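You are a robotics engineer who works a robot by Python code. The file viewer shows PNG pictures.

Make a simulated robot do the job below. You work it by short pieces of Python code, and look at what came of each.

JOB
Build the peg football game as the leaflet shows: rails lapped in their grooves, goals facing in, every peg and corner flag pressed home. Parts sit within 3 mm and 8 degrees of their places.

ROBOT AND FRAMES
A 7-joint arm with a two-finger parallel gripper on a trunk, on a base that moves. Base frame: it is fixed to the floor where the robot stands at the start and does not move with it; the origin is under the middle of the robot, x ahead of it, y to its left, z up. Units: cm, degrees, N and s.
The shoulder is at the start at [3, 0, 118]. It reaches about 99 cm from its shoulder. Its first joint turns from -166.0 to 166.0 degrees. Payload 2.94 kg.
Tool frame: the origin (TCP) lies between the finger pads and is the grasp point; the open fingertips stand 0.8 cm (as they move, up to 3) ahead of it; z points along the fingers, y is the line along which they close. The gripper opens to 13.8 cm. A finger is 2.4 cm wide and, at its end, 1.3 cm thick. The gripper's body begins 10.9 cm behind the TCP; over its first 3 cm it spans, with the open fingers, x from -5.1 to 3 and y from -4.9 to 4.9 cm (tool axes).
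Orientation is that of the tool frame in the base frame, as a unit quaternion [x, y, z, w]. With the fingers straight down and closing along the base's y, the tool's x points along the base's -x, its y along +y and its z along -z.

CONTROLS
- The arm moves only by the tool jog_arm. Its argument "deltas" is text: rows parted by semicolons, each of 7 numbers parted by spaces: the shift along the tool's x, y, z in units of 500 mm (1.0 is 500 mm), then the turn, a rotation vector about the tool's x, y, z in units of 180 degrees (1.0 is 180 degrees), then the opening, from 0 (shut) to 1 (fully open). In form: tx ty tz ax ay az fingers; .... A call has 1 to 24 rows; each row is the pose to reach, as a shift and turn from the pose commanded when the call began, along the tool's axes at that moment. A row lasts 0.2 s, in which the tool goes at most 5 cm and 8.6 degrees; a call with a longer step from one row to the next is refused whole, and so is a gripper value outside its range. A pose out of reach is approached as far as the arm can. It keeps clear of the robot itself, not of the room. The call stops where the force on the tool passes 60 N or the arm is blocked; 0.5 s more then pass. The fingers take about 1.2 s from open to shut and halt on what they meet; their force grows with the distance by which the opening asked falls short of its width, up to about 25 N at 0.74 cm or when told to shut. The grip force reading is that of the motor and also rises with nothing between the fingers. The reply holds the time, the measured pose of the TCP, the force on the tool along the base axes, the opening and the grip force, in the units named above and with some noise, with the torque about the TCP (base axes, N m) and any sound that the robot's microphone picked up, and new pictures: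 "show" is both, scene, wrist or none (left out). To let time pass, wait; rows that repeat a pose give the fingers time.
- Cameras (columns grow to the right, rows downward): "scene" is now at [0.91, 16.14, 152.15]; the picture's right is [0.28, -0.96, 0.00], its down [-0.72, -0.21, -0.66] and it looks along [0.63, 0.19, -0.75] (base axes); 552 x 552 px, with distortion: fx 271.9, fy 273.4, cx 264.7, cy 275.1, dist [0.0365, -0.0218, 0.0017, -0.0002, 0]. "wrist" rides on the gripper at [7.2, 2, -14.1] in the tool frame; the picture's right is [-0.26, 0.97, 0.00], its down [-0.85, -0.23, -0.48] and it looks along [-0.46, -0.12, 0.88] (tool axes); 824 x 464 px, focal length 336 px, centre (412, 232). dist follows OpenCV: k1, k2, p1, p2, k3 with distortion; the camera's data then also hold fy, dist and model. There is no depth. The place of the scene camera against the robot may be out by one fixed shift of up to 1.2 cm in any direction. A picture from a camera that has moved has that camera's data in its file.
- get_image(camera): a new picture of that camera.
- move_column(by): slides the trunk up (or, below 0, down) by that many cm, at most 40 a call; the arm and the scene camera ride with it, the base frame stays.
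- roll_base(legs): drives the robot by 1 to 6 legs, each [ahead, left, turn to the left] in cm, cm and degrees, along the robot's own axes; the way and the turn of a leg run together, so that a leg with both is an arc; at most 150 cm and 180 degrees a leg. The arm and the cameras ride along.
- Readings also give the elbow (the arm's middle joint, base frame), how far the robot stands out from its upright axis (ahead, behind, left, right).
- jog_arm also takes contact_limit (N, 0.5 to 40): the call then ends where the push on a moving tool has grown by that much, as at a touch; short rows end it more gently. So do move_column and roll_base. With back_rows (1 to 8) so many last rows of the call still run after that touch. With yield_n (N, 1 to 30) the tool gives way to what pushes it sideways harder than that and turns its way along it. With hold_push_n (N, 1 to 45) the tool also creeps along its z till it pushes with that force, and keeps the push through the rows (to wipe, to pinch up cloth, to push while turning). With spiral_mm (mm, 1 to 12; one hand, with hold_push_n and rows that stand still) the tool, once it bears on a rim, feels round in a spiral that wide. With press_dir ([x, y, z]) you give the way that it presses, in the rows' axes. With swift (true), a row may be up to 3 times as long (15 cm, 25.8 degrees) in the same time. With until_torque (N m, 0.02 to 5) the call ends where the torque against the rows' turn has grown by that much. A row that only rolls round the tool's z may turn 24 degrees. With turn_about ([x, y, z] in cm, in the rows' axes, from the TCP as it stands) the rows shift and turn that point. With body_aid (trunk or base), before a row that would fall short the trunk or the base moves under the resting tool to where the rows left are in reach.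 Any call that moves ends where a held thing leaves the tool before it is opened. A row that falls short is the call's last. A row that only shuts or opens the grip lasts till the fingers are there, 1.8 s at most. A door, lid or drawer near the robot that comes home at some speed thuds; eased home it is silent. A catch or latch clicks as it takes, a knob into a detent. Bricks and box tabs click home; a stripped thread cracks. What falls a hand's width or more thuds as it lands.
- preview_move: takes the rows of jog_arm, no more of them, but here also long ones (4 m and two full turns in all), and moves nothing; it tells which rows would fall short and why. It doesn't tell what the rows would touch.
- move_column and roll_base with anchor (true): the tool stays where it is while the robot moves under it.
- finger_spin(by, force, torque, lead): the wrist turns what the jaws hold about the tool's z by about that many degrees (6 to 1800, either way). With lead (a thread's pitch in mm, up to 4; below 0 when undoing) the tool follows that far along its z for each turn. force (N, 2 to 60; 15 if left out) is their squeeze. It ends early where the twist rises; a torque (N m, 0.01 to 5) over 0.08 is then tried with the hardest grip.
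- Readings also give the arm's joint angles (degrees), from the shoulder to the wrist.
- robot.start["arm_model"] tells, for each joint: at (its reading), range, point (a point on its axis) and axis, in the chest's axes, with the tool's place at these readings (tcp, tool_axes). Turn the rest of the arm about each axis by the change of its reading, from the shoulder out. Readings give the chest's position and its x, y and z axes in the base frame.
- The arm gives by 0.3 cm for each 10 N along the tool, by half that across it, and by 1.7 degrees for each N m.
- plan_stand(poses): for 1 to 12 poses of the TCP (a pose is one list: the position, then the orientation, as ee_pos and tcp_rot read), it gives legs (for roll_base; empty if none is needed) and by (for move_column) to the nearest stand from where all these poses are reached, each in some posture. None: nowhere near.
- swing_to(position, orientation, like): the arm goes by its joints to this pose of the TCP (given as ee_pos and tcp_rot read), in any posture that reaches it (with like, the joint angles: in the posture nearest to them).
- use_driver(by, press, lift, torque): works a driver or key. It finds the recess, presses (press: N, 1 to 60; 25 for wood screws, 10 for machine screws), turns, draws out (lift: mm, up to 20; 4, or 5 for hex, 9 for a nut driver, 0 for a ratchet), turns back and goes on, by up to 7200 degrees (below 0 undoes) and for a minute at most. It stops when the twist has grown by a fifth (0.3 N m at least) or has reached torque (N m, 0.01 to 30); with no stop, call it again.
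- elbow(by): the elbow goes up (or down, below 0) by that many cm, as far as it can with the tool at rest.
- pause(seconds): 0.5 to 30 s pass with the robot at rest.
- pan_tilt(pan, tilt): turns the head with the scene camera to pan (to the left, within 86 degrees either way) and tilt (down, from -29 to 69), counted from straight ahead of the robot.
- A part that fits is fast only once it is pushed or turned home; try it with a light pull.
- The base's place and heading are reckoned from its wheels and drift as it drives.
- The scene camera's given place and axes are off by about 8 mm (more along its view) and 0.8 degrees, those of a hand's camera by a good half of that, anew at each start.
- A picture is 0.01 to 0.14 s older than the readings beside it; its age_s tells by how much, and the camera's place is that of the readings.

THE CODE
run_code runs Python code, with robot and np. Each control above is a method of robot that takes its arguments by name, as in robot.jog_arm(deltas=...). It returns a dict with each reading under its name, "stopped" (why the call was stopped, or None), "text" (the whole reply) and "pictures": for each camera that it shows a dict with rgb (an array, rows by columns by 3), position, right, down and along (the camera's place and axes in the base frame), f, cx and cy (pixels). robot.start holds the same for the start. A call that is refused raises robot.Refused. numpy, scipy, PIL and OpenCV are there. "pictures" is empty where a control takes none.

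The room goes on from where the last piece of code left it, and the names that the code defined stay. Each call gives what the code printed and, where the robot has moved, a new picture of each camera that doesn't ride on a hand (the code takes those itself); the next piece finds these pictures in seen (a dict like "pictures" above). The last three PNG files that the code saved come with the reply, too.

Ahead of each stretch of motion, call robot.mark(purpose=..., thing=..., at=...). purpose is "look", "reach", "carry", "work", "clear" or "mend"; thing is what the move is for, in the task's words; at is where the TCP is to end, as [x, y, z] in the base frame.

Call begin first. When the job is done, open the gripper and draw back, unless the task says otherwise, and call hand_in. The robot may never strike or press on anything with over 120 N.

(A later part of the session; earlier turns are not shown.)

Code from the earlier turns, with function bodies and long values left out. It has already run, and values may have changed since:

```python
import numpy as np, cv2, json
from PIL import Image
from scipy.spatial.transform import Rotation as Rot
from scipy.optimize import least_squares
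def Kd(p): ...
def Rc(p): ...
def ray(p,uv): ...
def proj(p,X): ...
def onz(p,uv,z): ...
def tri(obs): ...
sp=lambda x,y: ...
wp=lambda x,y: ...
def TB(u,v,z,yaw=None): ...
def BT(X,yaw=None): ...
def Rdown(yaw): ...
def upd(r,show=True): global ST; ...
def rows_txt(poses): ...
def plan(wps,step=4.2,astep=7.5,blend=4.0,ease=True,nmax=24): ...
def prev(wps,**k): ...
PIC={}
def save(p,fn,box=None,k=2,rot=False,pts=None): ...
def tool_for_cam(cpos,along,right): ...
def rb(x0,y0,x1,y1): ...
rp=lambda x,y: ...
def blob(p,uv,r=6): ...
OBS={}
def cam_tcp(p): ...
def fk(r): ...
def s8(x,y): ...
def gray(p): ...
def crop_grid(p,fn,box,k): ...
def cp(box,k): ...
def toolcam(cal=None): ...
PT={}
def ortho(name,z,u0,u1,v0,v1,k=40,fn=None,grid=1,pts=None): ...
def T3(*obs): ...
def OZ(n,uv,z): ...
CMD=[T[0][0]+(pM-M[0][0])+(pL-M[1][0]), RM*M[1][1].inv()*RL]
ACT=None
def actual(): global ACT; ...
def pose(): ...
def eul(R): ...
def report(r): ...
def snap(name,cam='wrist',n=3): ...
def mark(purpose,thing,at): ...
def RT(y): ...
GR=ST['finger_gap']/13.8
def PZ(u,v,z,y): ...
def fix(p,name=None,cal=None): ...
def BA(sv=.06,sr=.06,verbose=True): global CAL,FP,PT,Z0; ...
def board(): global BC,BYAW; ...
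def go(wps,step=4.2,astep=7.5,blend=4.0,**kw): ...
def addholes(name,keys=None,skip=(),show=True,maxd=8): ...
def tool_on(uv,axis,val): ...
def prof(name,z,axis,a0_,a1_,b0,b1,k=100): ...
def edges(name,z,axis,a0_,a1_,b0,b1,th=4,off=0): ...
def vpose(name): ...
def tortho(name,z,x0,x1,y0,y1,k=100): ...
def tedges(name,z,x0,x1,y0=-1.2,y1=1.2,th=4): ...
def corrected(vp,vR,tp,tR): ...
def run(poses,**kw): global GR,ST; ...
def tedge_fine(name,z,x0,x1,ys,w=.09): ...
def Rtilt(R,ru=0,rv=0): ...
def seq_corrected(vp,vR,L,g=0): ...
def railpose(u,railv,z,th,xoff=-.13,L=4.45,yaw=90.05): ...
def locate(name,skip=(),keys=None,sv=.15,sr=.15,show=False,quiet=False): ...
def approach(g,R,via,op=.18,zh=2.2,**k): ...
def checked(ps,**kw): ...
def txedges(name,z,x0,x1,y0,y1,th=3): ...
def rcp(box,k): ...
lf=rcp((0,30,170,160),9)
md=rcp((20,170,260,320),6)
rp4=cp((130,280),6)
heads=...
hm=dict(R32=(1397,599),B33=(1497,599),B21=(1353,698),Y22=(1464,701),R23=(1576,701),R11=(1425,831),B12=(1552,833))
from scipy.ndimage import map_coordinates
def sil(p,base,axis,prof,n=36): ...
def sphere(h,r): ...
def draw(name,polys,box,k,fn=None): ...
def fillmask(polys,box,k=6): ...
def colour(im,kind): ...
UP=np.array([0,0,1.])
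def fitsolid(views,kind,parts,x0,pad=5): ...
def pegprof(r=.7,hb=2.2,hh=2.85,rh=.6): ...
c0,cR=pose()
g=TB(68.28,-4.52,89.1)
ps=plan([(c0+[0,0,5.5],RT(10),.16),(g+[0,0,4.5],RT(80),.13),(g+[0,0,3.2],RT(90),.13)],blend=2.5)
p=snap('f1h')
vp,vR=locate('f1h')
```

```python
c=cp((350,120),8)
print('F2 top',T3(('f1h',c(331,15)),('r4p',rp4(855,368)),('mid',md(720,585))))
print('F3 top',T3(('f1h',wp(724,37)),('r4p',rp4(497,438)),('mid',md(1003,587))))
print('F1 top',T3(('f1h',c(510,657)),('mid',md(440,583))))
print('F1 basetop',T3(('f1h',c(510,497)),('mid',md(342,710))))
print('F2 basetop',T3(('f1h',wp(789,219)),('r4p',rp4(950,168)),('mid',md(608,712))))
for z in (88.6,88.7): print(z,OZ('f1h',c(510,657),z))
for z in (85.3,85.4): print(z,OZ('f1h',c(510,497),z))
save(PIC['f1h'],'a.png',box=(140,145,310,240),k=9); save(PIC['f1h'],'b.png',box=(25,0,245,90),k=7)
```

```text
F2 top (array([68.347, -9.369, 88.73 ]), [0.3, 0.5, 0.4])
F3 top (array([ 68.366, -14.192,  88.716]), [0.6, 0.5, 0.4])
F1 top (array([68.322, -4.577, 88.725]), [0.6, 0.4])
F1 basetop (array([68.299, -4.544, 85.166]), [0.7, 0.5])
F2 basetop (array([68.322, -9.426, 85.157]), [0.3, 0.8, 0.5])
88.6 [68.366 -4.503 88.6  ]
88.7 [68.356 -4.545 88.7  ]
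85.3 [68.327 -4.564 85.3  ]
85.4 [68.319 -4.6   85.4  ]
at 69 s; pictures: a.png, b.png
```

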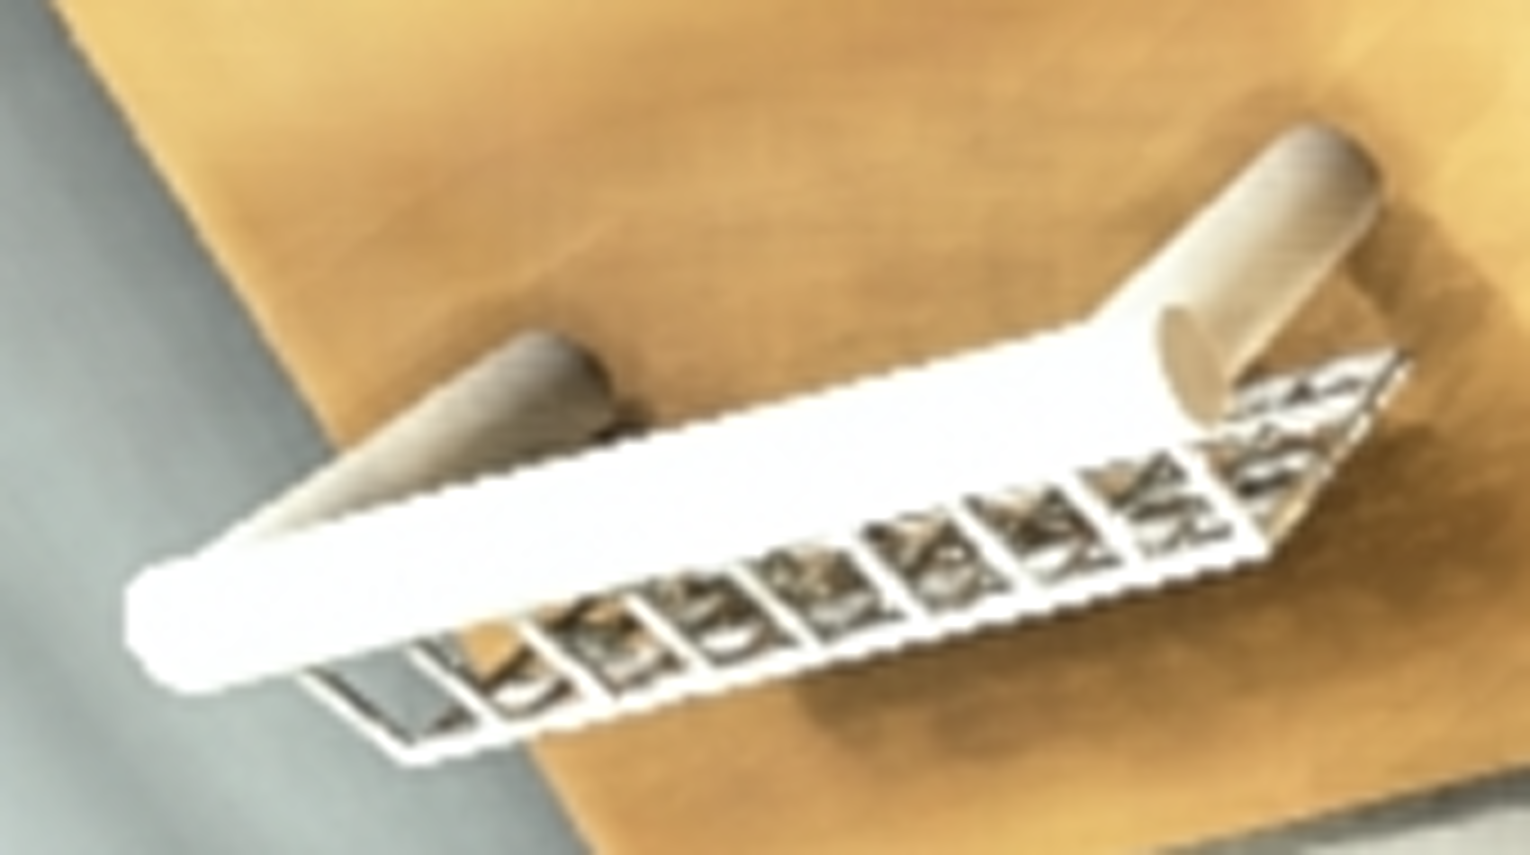

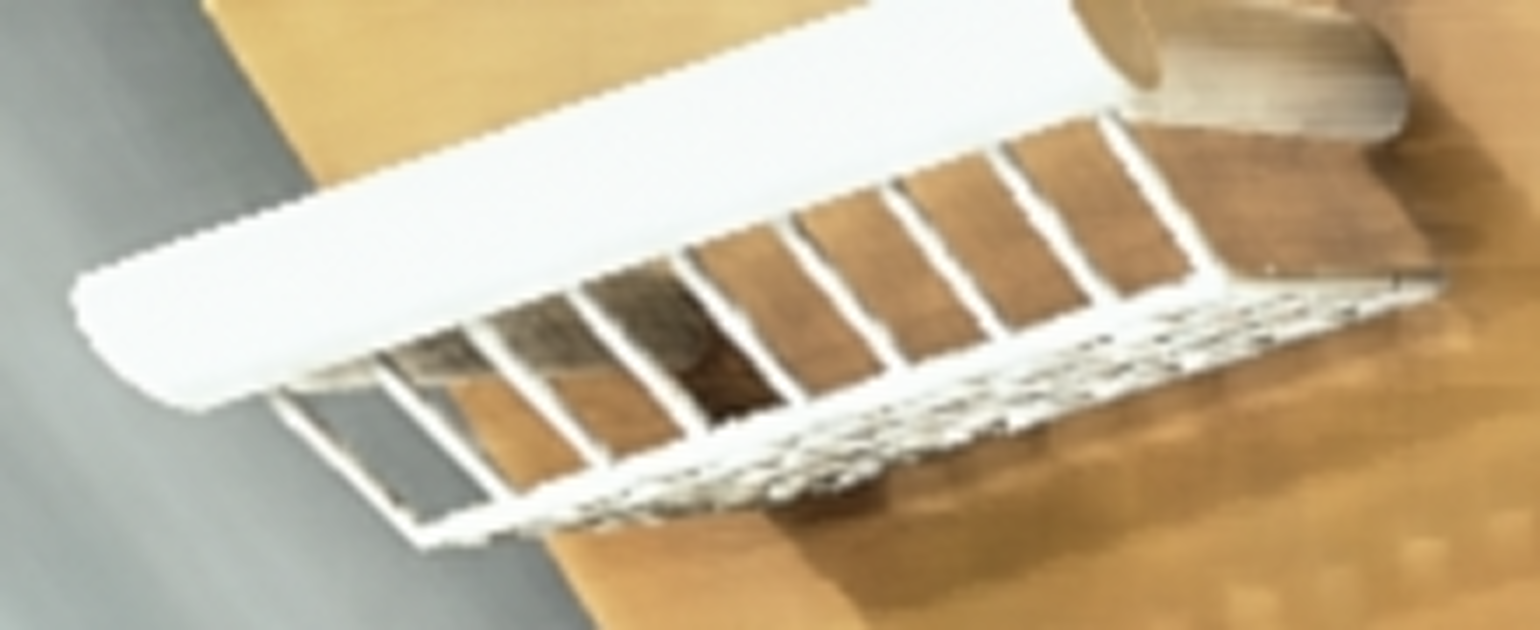

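```python
c1,cR=corrected(vp,vR,TB(68.33,-4.57,89.1),RT(90))
run([(c1+[0,0,2.3],cR,.13),(c1+[0,0,1.1],cR,.12),(c1+[0,0,.25],cR,.1),(c1,cR,.09),(c1,cR,0)])
p=snap('f1g'); vp,vR=locate('f1g'); save(p,'b.png',box=(350,120,470,270),k=8)
```

```text
t 70.6 stop None | act [68.359 -4.448 89.196] ypr [90.001  0.244 -0.171] | act-cmd [-0.031 -0.003  0.157] [-0.134 -0.011  0.042] | F [0.5 1.2 0.1] M [ 0.01 -0.01  0.  ] gap 0.49 23.3 q [26.9, 43.4, 11.0, 99.9, -12.6, 37.8, -99.2]
  vision [68.262 -4.502 89.255] [90.017  0.216 -0.092] n 2 rms 0.05 corr [-0.075 -0.061  0.059] [-0.006  0.08   0.026] vis-cmd [-0.128 -0.056  0.217]
at 71 s; pictures: scene, b.png
```

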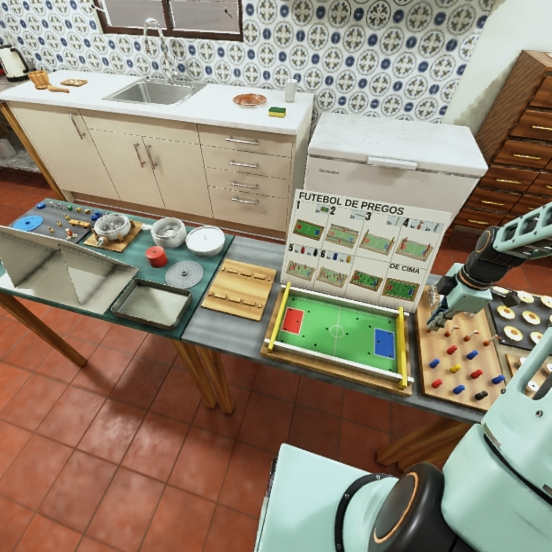

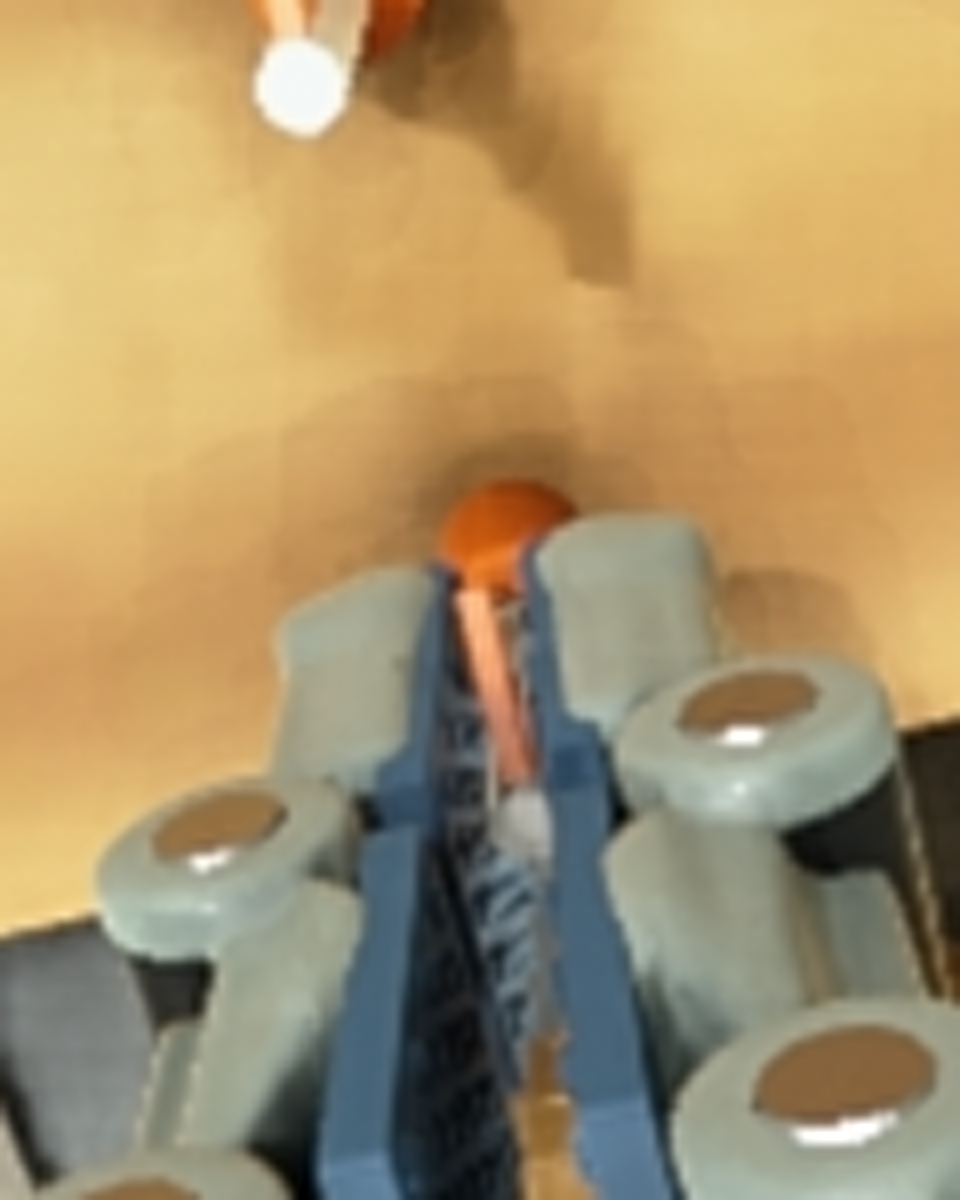

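```python
def rimfit(name,zb,r=.5,x0=(0,0),kind='O',span=65,fitr=False,a0=15):
    """centre (tool x,y) of a round foot at depth zb from its visible far arc"""
    tc=toolcam(); im=PIC[name]['rgb'].astype(float); x=np.array(x0,float)
    for it in range(3):
        E=[]
        for a in np.radians(np.arange(a0-span,a0+span+1,5)):
            d=np.array([np.cos(a),np.sin(a)]); s=np.arange(-.22,.221,.01)
            uv=proj(tc,np.c_[x+np.outer(r+s,d),np.full(len(s),zb)])
            C=np.array([map_coordinates(im[...,k],[uv[:,1],uv[:,0]],order=3,prefilter=True) for k in range(3)]).T if False else cv2.remap(PIC[name]['rgb'].astype(np.float32),uv[None,:,0].astype(np.float32),uv[None,:,1].astype(np.float32),cv2.INTER_CUBIC)[0]
            w=C[-4:].mean(0)-C[:8].mean(0); t=(C-C[:8].mean(0))@w/max(w@w,1)
            if np.linalg.norm(w)<25: continue
            g=np.gradient(t); i=g[3:-3].argmax()+3; m=slice(max(0,i-6),i+7); gg=np.clip(g[m],0,None)
            E.append(x+(r+(gg*s[m]).sum()/gg.sum())*d)
        E=np.array(E)
        q=least_squares(lambda v:np.linalg.norm(E-v[:2],axis=1)-(v[2] if fitr else r),np.r_[x,r][:3 if fitr else 2],loss='cauchy',f_scale=.015); x=q.x[:2]
        if fitr: r=q.x[2]
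    return x,round(float(r),3),round(float(np.median(np.abs(q.fun))),3),len(E)
print(rimfit('f1g',5.4,fitr=True,span=55,a0=0),rimfit('f1g',5.4,span=55,a0=0))
c0,cR=pose(); h=PT['FFL']; mark('carry','corner flag',h+[0,0,5.4])
ps=[(c0+[0,0,.5],cR,0),(c0+[0,0,1.6],cR,0)]
CM=CMD[0].copy(); CMD[0]=c0+[0,0,1.6]
ps+=plan([(c0+[0,0,6],RT(90),0),(h+[0,0,11],None,0),(h+TB(.08,.1,6.8),None,0)],blend=3); CMD[0]=CM
checked(ps+[ps[-1]])
p=snap('f1p'); vp,vR=locate('f1p'); save(p,'a.png'); save(p,'b.png',box=(350,120,470,270),k=8)
print(rimfit('f1p',5.4,fitr=True,span=55,a0=0),rimfit('f1p',5.4,span=55,a0=0),'hole in tool',vR.inv().apply(h-vp))
```

```text
(array([ 0.074, -0.046]), 0.593, 0.006, 23) (array([ 1.056, -0.059]), 0.5, 0.055, 12)
t 74.1 stop None | act [68.252 34.114 90.923] ypr [89.942 -0.1   -0.012] | act-cmd [ 0.235 -0.012 -0.179] [ 0.1   -0.012 -0.058] | F [ 0.8  0.8 -0.3] M [ 0.   -0.03 -0.01] gap 0.49 23.1 q [-14.6, 43.6, 14.1, 95.7, -14.3, 42.4, -54.7]
  vision [68.084 34.25  90.972] [90.017 -0.108  0.016] n 6 rms 0.09 corr [-0.151  0.131  0.049] [-0.001  0.062 -0.052] vis-cmd [ 0.067  0.124 -0.13 ]
(array([ 0.038, -0.034]), 0.625, 0.011, 23) (array([0.565, 0.116]), 0.5, 0.003, 7) hole in tool [0.237 0.146 6.67 ]
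at 74 s; pictures: scene, a.png, b.png
```

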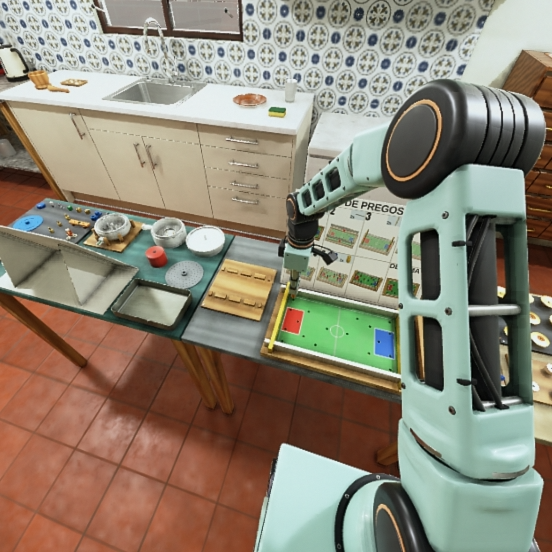

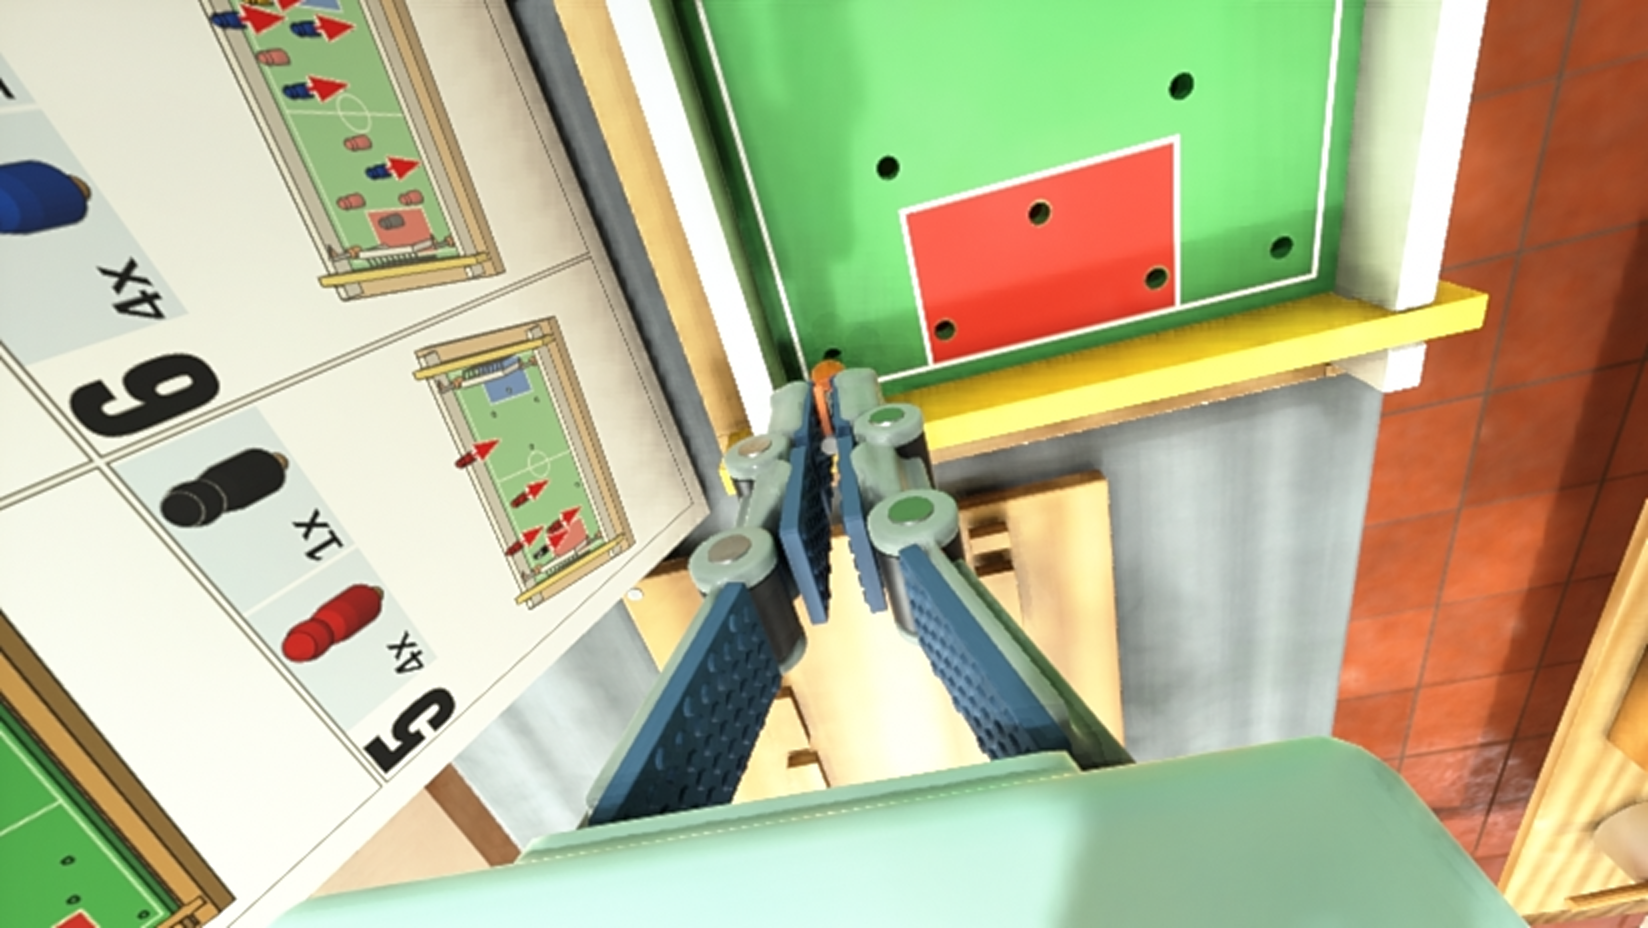

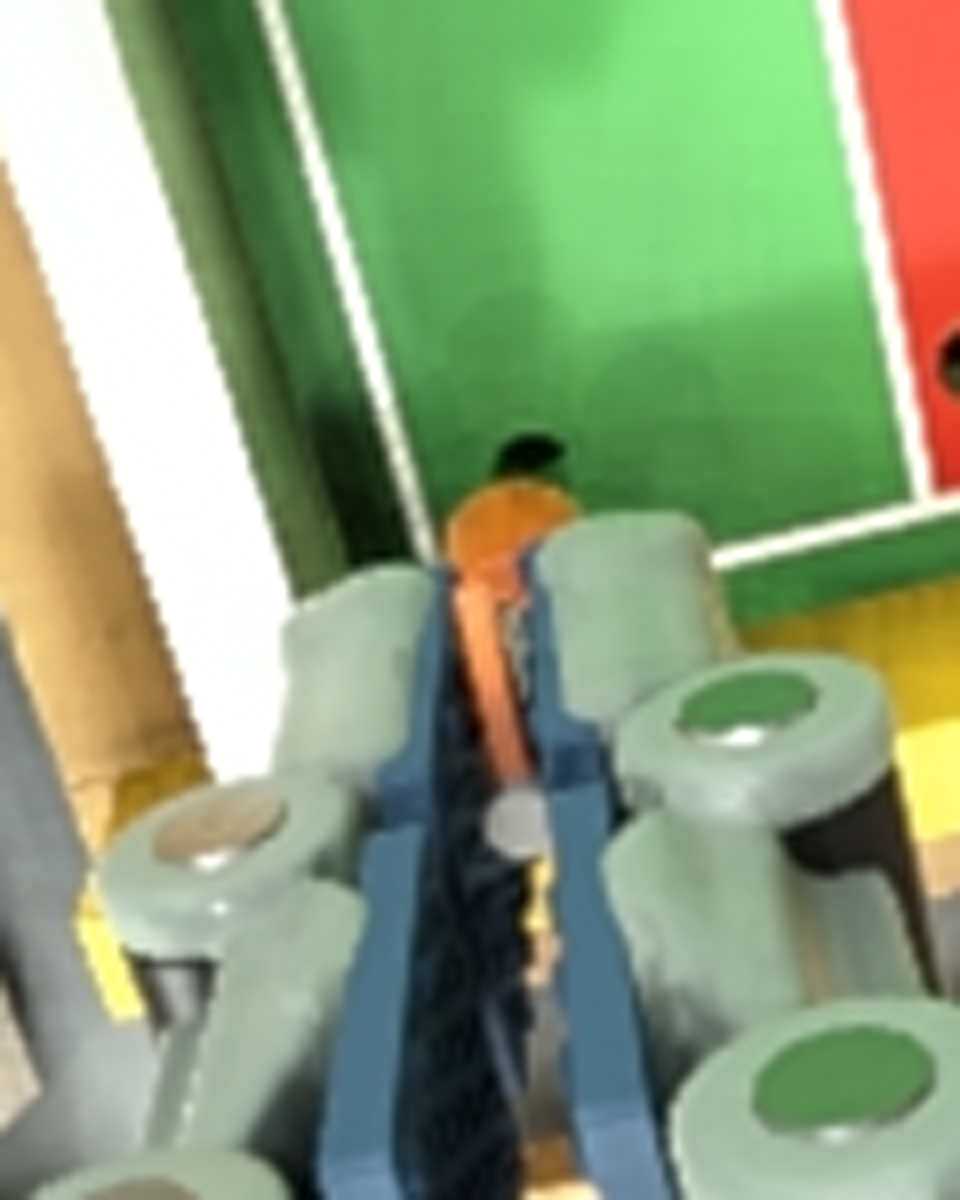

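```python
def aim(vp,vR,h,foot,zb,dz,R):
    """commanded pose that puts the foot (tool xy, depth zb) dz over the hole"""
    return corrected(vp,vR,h+[0,0,dz]-R.apply([foot[0],foot[1],zb]),R)
c1,cR=aim(vp,vR,h,(.06,-.03),5.4,0,RT(90))
mark('work','corner flag',c1)
run([(c1+[0,0,z],cR,0) for z in (1.25,1.15,1.0,.85,.7,.55,.4,.25,.1,-.05,-.2,-.2)],contact_limit=5)
p=snap('f1q'); vp,vR=locate('f1q'); save(p,'b.png',box=(350,120,470,270),k=8)
print(rimfit('f1q',5.4,r=.6,span=55,a0=0),'hole in tool',vR.inv().apply(h-vp))
```

```text
t 76.5 stop stopped in row 9: the force on the tool changed by as much as was asked; the commanded pose now lies on the row's line, as far along as the tool got | act [67.996 33.984 90.279] ypr [89.876 -0.126 -0.086] | act-cmd [0.157 0.022 0.   ] [ 0.234 -0.07  -0.106] | F [0.5 0.7 0.8] M [-0.01  0.    0.01] gap 0.49 23.5 q [-14.4, 43.8, 14.0, 96.6, -14.5, 41.3, -54.7]
    ["stopped in row 9: the force on the tool changed by as much as was asked; the commanded pose now lies on the row's line, as far along as the tool got"]
  vision [67.824 33.891 90.421] [89.983 -0.078 -0.026] n 6 rms 0.09 corr [-0.144 -0.085  0.15 ] [ 0.062  0.091 -0.072] vis-cmd [-0.015 -0.071  0.142]
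(array([ 0.054, -0.029]), 0.6, 0.009, 23) hole in tool [-0.127 -0.11   6.12 ]
at 76 s; pictures: scene, b.png
```

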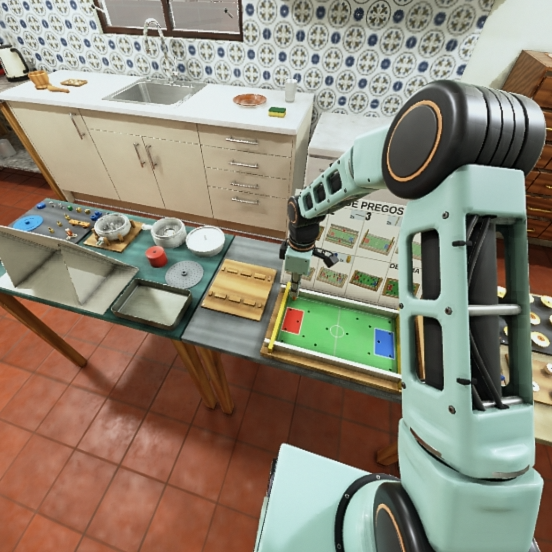

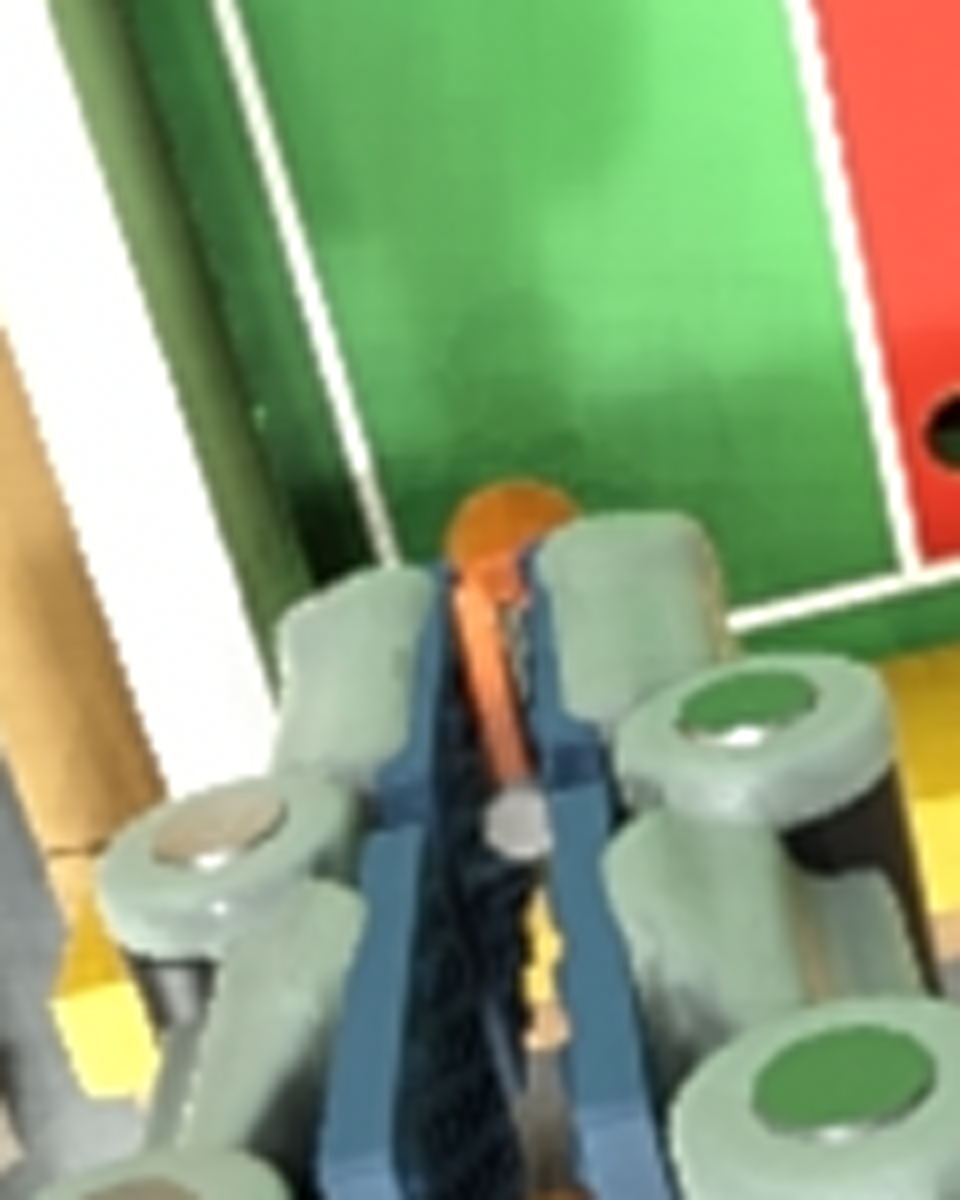

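```python
c1,cR=aim(vp,vR,h,(.055,-.03),5.4,0,RT(90))
run([(c1+[0,0,z],cR,0) for z in (.88,.86,.78,.66,.52,.38,.24,.1,-.05,-.2,-.2)],contact_limit=5)
p=snap('f1r'); vp,vR=locate('f1r'); save(p,'b.png',box=(350,120,470,270),k=8)
print(rimfit('f1r',5.4,r=.6,span=55,a0=0),'hole in tool',vR.inv().apply(h-vp))
```

```text
t 78.8 stop stopped in row 9: the force on the tool changed by as much as was asked; the commanded pose now lies on the row's line, as far along as the tool got | act [67.978 34.134 89.983] ypr [89.884  0.092 -0.138] | act-cmd [ 0.055 -0.017  0.   ] [ 0.094 -0.148 -0.116] | F [-0.2  0.3  0.8] M [-0.01 -0.04 -0.02] gap 0.49 23.3 q [-15.0, 44.5, 13.7, 96.1, -14.9, 41.2, -54.1]
    ["stopped in row 9: the force on the tool changed by as much as was asked; the commanded pose now lies on the row's line, as far along as the tool got"]
  vision [67.909 34.071 90.005] [89.951  0.163 -0.111] n 6 rms 0.1 corr [-0.053 -0.048  0.031] [ 0.075  0.039 -0.055] vis-cmd [-0.013 -0.08   0.022]
(array([ 0.017, -0.042]), 0.6, 0.007, 23) hole in tool [ 0.029 -0.017  5.703]
at 79 s; pictures: scene, b.png
```

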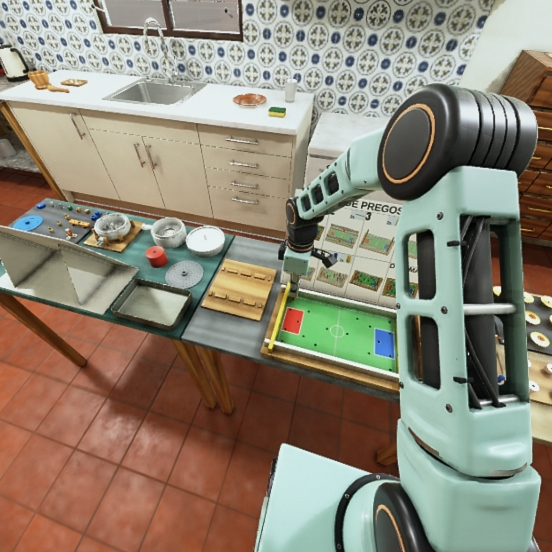

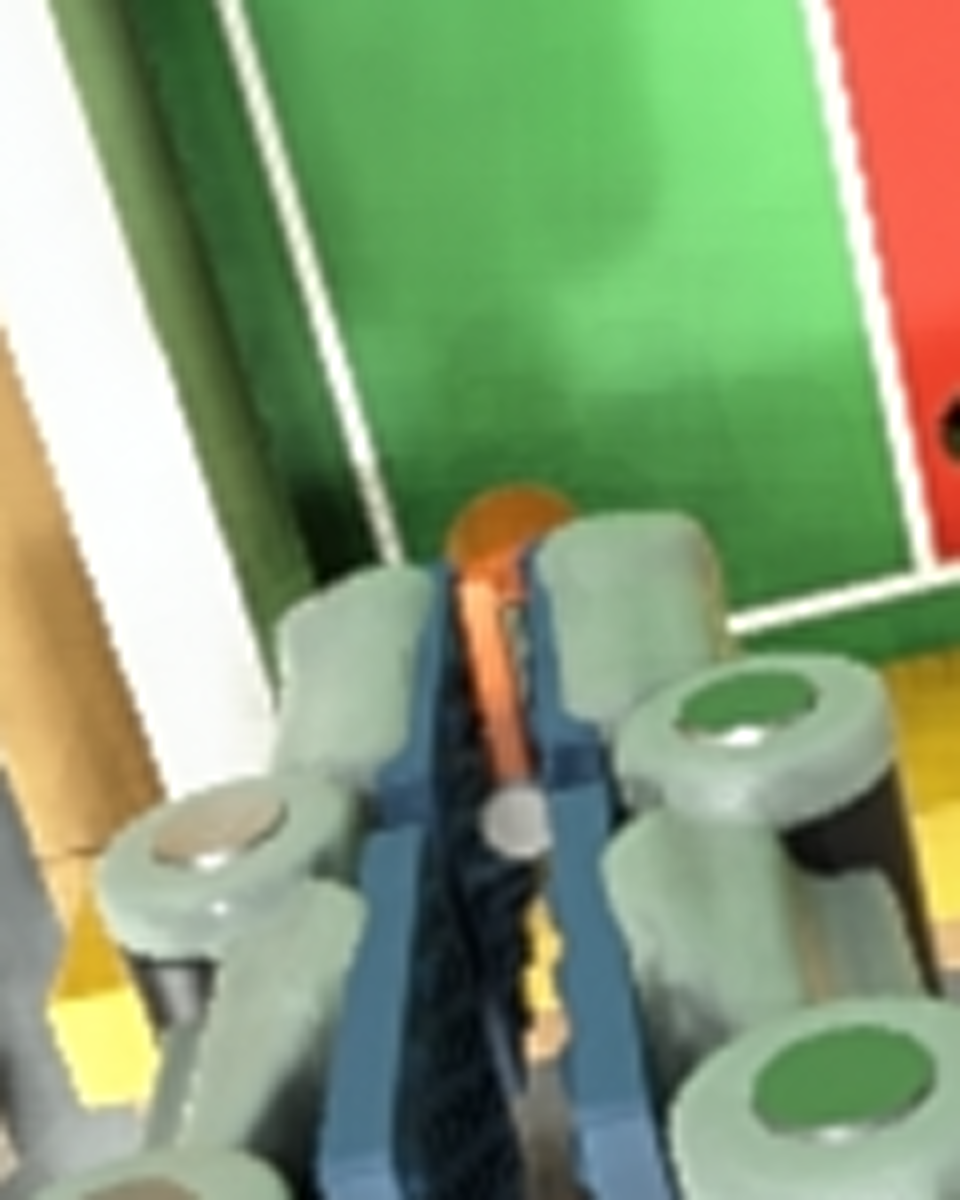

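```python
_run=run
def run(poses,**kw):
    r=_run(poses,**kw)
    if kw.get('hold_push_n') and not kw.get('spiral_mm'): CMD[0][:2]=np.array(poses[-1][0])[:2]
    return r
CMD[0][:2]=c1[:2]
c0,cR=pose()
run([(c0,cR,0)]*5,hold_push_n=18)
p=snap('f1s'); vp,vR=locate('f1s'); save(p,'b.png',box=(350,120,470,270),k=8)
print(rimfit('f1s',5.4,r=.6,span=55,a0=0),'hole in tool',vR.inv().apply(h-vp))
```

```text
t 80.0 stop None | act [68.058 34.103 89.568] ypr [89.966  0.052 -0.133] | act-cmd [0. 0. 0.] [ 0.134 -0.143 -0.033] | F [-1.8  1.  16.3] M [-0.04  0.1   0.03] gap 0.49 23.3 q [-15.0, 45.3, 13.6, 95.7, -15.0, 40.7, -54.2]
    ['mean force: [-0.96, 0.55, 9.92]', 'heard: snap']
  vision [67.936 34.078 89.48 ] [90.005  0.111 -0.146] n 6 rms 0.1 corr [-0.12  -0.011 -0.081] [ 0.053 -0.006 -0.047] vis-cmd [ 0.014 -0.073 -0.088]
(array([-0.013, -0.023]), 0.6, 0.013, 23) hole in tool [0.043 0.012 5.179]
at 80 s; pictures: scene, b.png
```

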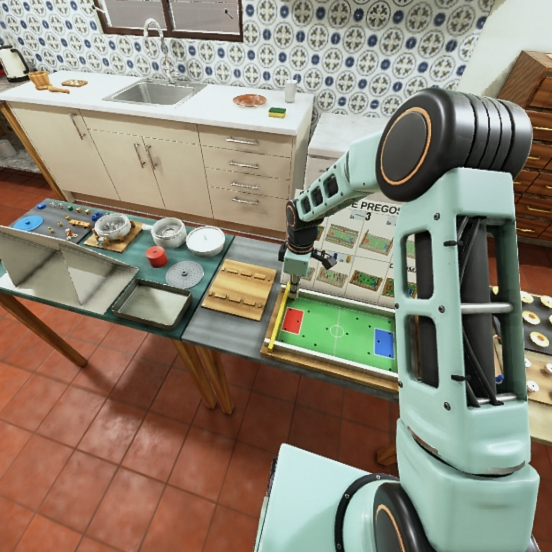

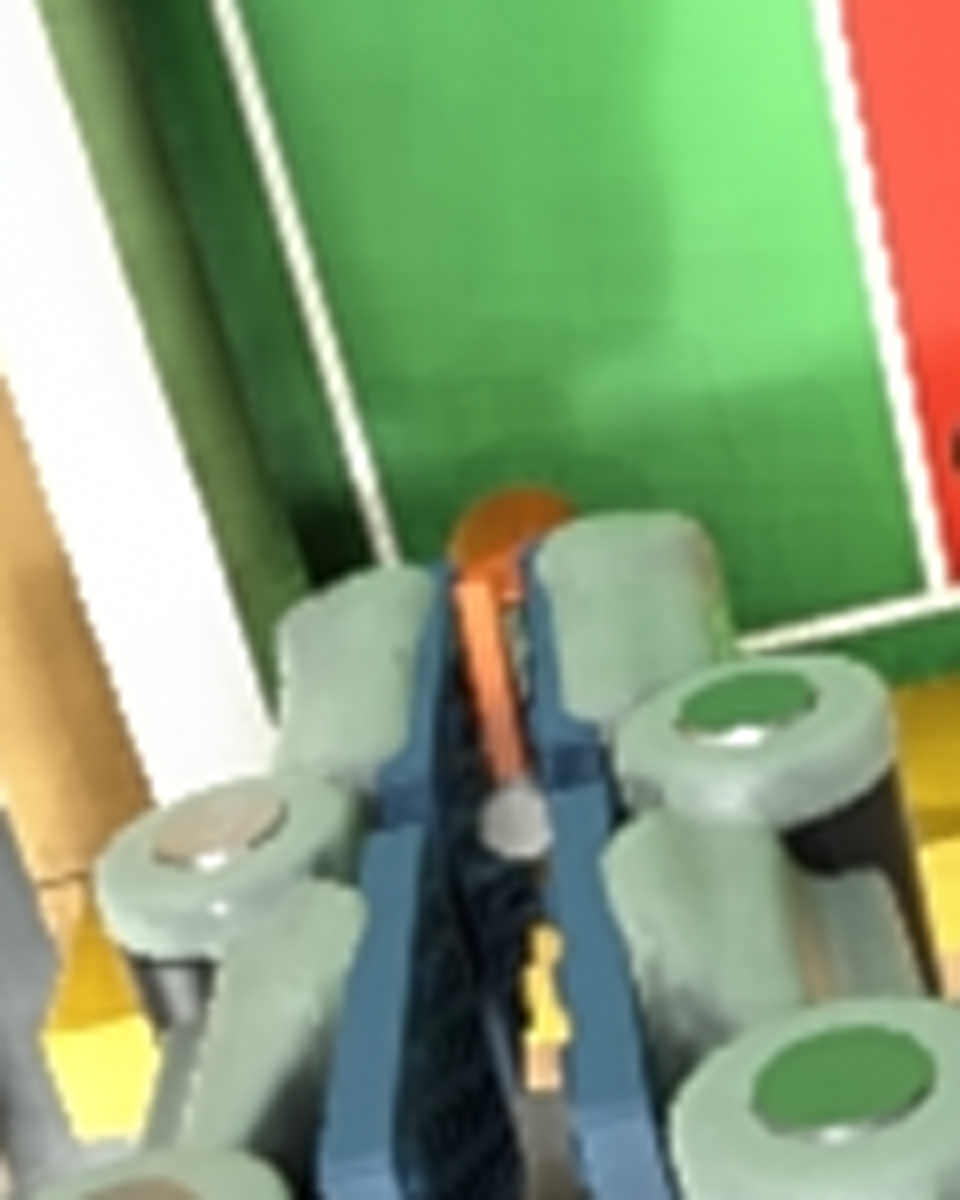

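```python
OFF=TB(-.04,-.07,.05)   # where the TCP stands against its command, in slow motion
def plan_from(p,R,g,wps,**k):
    global GR
    sv=(CMD[0].copy(),CMD[1],GR); CMD[0]=np.array(p,float); CMD[1]=R; GR=g
    try: return plan(wps,**k)
    finally: CMD[0],CMD[1],GR=sv
def release(thing,op,unload):
    """ease the push off and open; the command is set from the reading afterwards"""
    c0,cR=pose(); mark('clear',thing,c0+[0,0,5])
    run([(c0+[0,0,unload],cR,0),(c0+[0,0,unload],cR,op)])
    CMD[0][2]=ACT[0][2]-.03
def fetch(thing,g,R,op,up=4.5,zt=None,rise=1.5,op0=None,via=(),hv=4.5,grip=0):
    c0,cR=pose(); g=g-OFF; mark('reach',thing,g); g0=GR if op0 is None else op0
    ps=[(c0+[0,0,rise*.4],cR,GR),(c0+[0,0,rise],cR,g0)]
    ps+=plan_from(c0+[0,0,rise],cR,g0,[(c0+[0,0,up],cR,g0)]+list(via)+[(g+[0,0,hv+1.5],R,op),(g+[0,0,hv-1.3],R,op)],blend=2.0,nmax=16,step=4.6,astep=8.2)
    ps+=[(g+[0,0,z],R,op) for z in ((hv-1.3)*.6,(hv-1.3)*.25,.15,0)]+[(g,R,grip)]
    return checked(ps)
def carry(thing,tp,R,lift,zh,via=(),pull=(.5,1.6)):
    c0,cR=pose(); tp=tp-OFF; mark('carry',thing,tp)
    ps=[(c0+[0,0,z],cR,0) for z in pull]; top=tp+[0,0,zh]
    ps+=plan_from(c0+[0,0,pull[-1]],cR,0,[(np.r_[c0[:2],lift],cR,0)]+list(via)+[(np.r_[tp[:2],lift],R,0),(top+[0,0,1.5],R,0)],blend=2.2,nmax=17,step=4.5,astep=8.2)
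    ps+=[(top+[0,0,z],R,0) for z in (.85,.45,.2,.06,0)]
    return checked(ps)
FL=[TB(68.34,-4.56,0),TB(68.34,-9.37,0),TB(68.35,-14.17,0),TB(68.35,-18.97,0)]
release('corner flag',.07,.45)
fetch('corner flag',FL[1]+[0,0,89.35],RT(90),.115,up=5,op0=.08)
p=snap('f2g'); vp,vR=locate('f2g'); zb=vp[2]-84.05; print(zb,rimfit('f2g',zb,r=.6,span=55,a0=0),'flag in tool',vR.inv().apply(FL[1]+[0,0,84.05]-vp)); save(p,'b.png',box=(350,120,470,270),k=6)
```

```text
t 81.0 stop None | act [67.948 34.053 89.075] ypr [89.962  0.101 -0.227] | act-cmd [ 0.026 -0.099 -0.943] [ 0.086 -0.237 -0.037] | F [-0.3  0.5  0.1] M [0.01 0.02 0.  ] gap 1.0 0.1 q [-15.1, 45.5, 13.5, 96.1, -15.1, 40.2, -54.0]
t 85.7 stop None | act [68.346 -9.475 89.554] ypr [90.178  0.178 -0.174] | act-cmd [-0.034 -0.175  0.254] [-0.177 -0.174  0.178] | F [ 0.4 -0.   0.1] M [ 0.02 -0.01 -0.02] gap 0.46 23.6 q [33.4, 45.3, 13.3, 95.5, -14.6, 40.7, -103.4]
  vision [68.531 -9.101 89.493] [91.238  0.174 -0.751] n 2 rms 0.14 corr [ 0.175  0.334 -0.082] [-0.163  0.015 -1.197] vis-cmd [0.151 0.199 0.193]
5.443347660977011 (array([-0.027,  0.004]), 0.6, 0.007, 23) flag in tool [0.249 0.268 5.441]
at 86 s; pictures: scene, b.png
```

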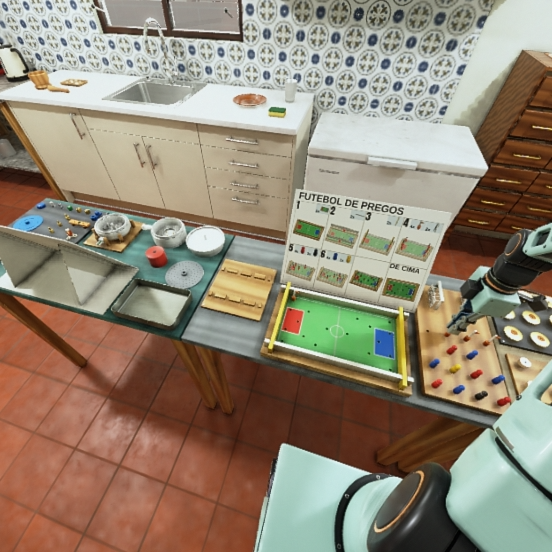

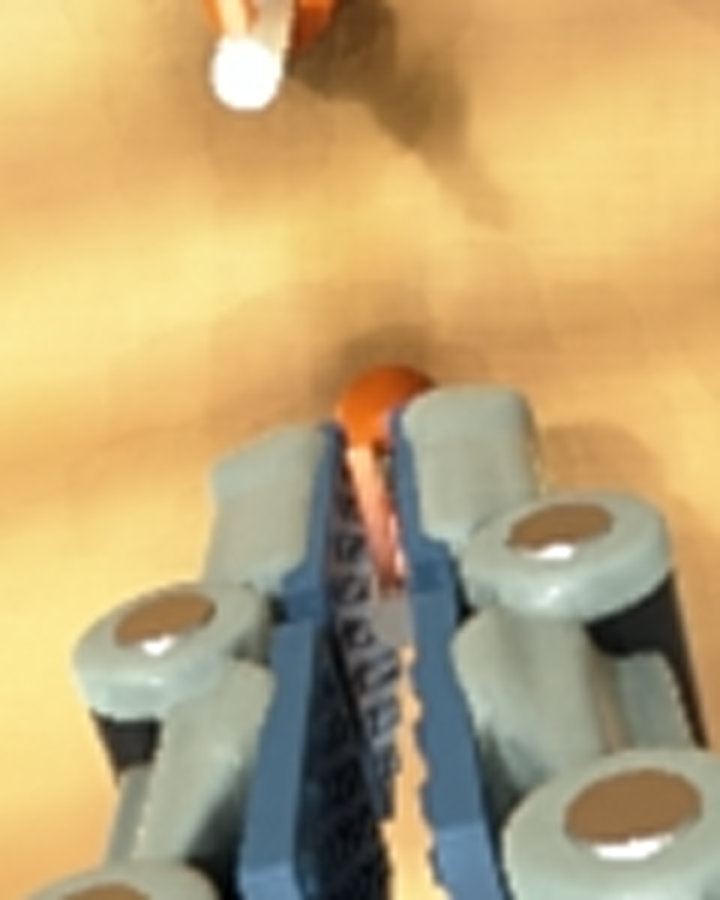

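```python
for k in [k for k in OBS if k[0]=='f2g']: del OBS[k]
zb=5.48; ft=rimfit('f2g',zb,r=.6,span=55,a0=0)[0]; print(ft)
h=PT['FNL']; R=RT(90)
carry('corner flag',h-R.apply([*ft,zb]),R,94.7,1.3)
p=snap('f2p'); vp,vR=locate('f2p'); save(p,'a.png')
ft=rimfit('f2p',zb,r=.6,span=55,a0=0); print(ft,'hole in tool',vR.inv().apply(h-vp))
```

```text
[-0.039 -0.003]
t 89.9 stop None | act [53.649 33.966 90.966] ypr [90.068  0.035  0.   ] | act-cmd [ 0.064 -0.082 -0.066] [-0.035  0.     0.068] | F [-0.5 -0.5  0.8] M [-0.    0.02 -0.01] gap 0.46 23.0 q [-19.7, 30.4, 15.7, 123.2, -16.7, 28.4, -42.3]
  vision [53.503 33.907 91.106] [90.169 -0.06   0.033] n 7 rms 0.11 corr [-0.125 -0.086  0.129] [-0.082  0.098 -0.062] vis-cmd [-0.082 -0.141  0.074]
(array([ 0.001, -0.015]), 0.6, 0.007, 23) hole in tool [-0.103 -0.049  6.804]
at 90 s; pictures: scene, a.png
```

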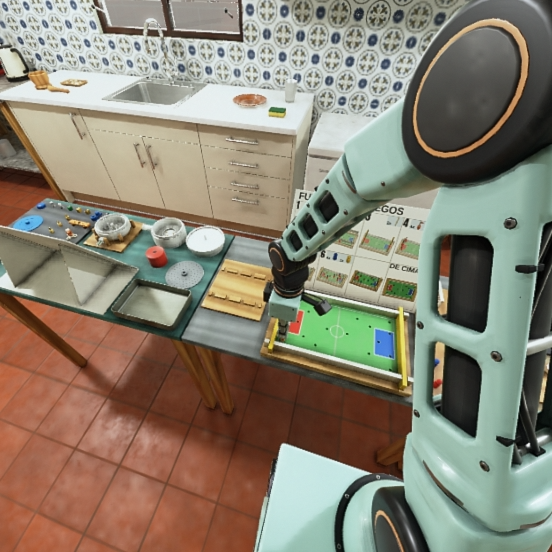

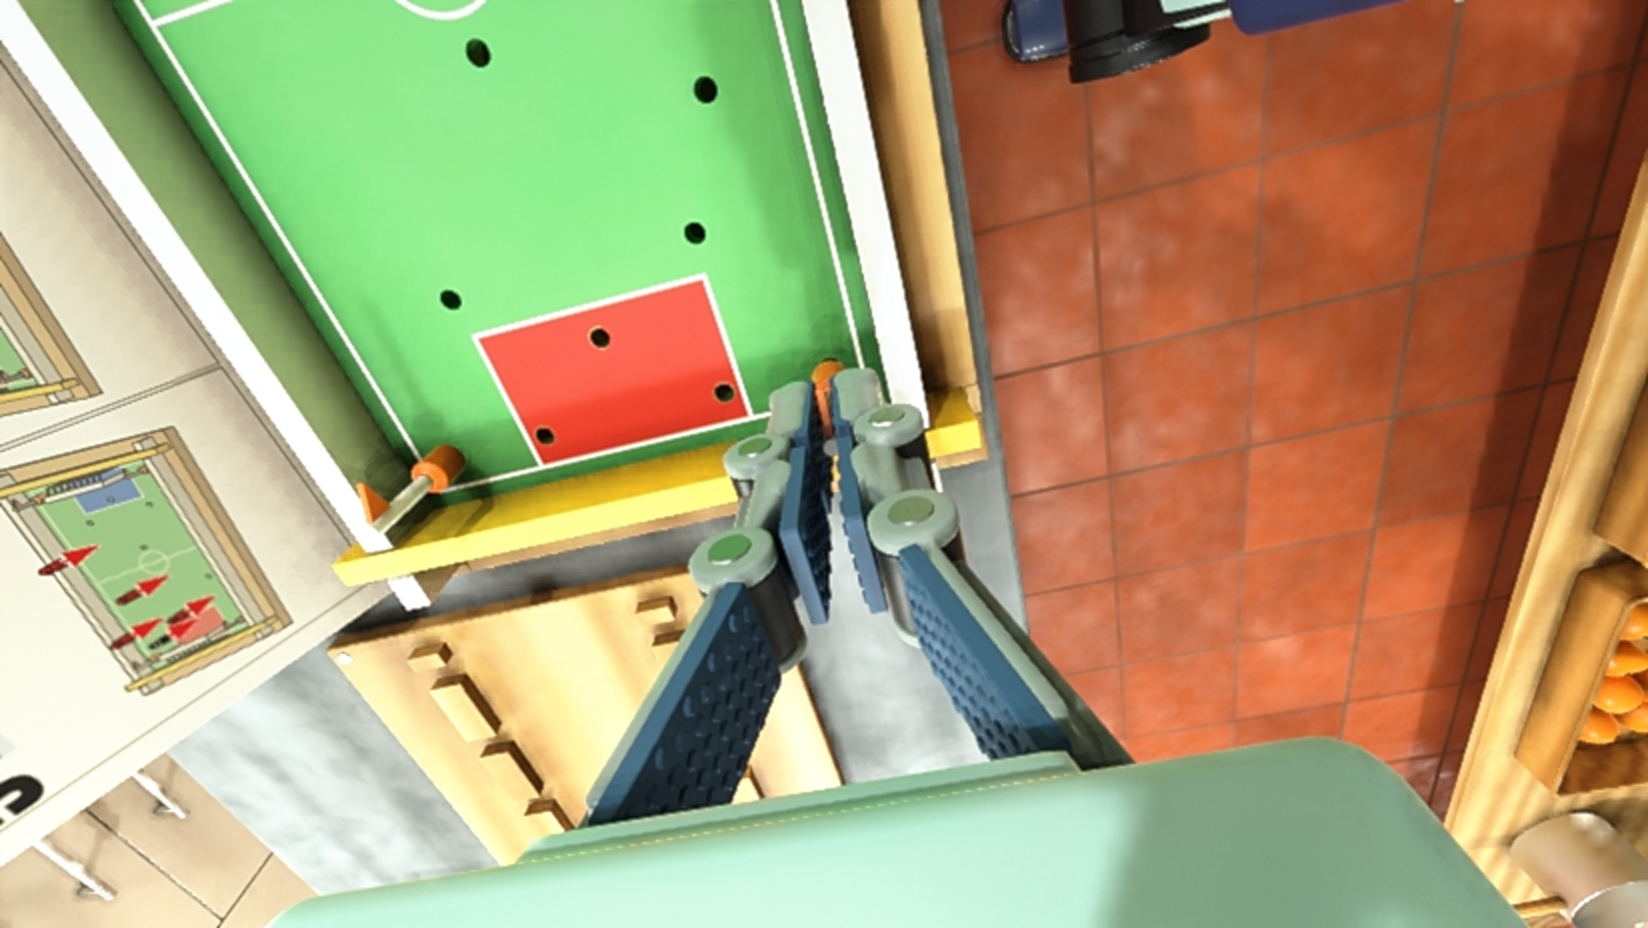

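```python
def enter(tag,thing,vp,vR,h,foot,zb,R,pin=.92,w=.7,skip=()):
    off=w*(vp-CMD[0])+(1-w)*OFF; off[2]=(vp-CMD[0])[2]
    c1=h-R.apply([foot[0],foot[1],zb])-off; cR=Rot.from_rotvec(w*(R*vR.inv()*CMD[1]*R.inv()).as_rotvec())*R
    mark('work',thing,c1); z0=CMD[0][2]-c1[2]
    run([(c1+[0,0,z],cR,0) for z in (z0-.08,(z0+pin)/2,pin-.05,pin-.22,pin-.38,pin-.45)],contact_limit=5)
    CMD[0][:2]=c1[:2]
    snap(tag); vp,vR=locate(tag,skip=skip); ht=vR.inv().apply(h-vp); print('  hole in tool',ht,'height',round(ht[2]-zb,2))
    return vp,vR,ht
def press(tag,h,F=18,n=5,skip=()):
    c0,cR=pose(); r=run([(c0,cR,0)]*n,hold_push_n=F)
    snap(tag); vp,vR=locate(tag,skip=skip); ht=vR.inv().apply(h-vp); print('  hole in tool',ht); return r,ht
vp,vR,ht=enter('f2q','corner flag',vp,vR,h,ft[0],zb,R)
if ht[2]-zb<.72:
    r,ht=press('f2r',h); print(rimfit('f2r',ht[2],r=.6,span=55,a0=0))
```

```text
t 91.8 stop stopped in row 6: the force on the tool changed by as much as was asked; the commanded pose now lies on the row's line, as far along as the tool got | act [53.556 33.979 90.29 ] ypr [90.252 -0.018  0.064] | act-cmd [-0.046 -0.159  0.   ] [0.06  0.088 0.37 ] | F [ 0.4 -0.3 -0.6] M [ 0.04 -0.01  0.01] gap 0.46 23.2 q [-20.2, 31.3, 15.3, 123.1, -17.2, 27.5, -41.8]
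    ["stopped in row 6: the force on the tool changed by as much as was asked; the commanded pose now lies on the row's line, as far along as the tool got"]
  vision [53.523 33.98  90.411] [90.188 -0.138  0.044] n 7 rms 0.12 corr [-0.047 -0.026  0.106] [-0.121 -0.02   0.061] vis-cmd [-0.079 -0.158  0.121]
  hole in tool [-0.023 -0.03   6.11 ] height 0.63
t 93.2 stop None | act [53.628 34.03  89.73 ] ypr [90.172 -0.031 -0.177] | act-cmd [0. 0. 0.] [ 0.073 -0.154  0.29 ] | F [-2.  -0.9 18. ] M [-0.05  0.09 -0.02] gap 0.46 23.3 q [-20.7, 32.4, 14.8, 122.8, -17.7, 26.7, -41.4]
    ['mean force: [-0.37, -0.86, 11.14]', 'heard: snap']
  vision [53.551 33.989 89.817] [90.184 -0.109 -0.152] n 7 rms 0.13 corr [-0.07  -0.061  0.078] [-0.069  0.045  0.01 ] vis-cmd [-0.052 -0.149  0.087]
  hole in tool [-0.018  0.017  5.515]
(array([-0.02,  0.02]), 0.6, 0.011, 23)
at 93 s; pictures: scene
```

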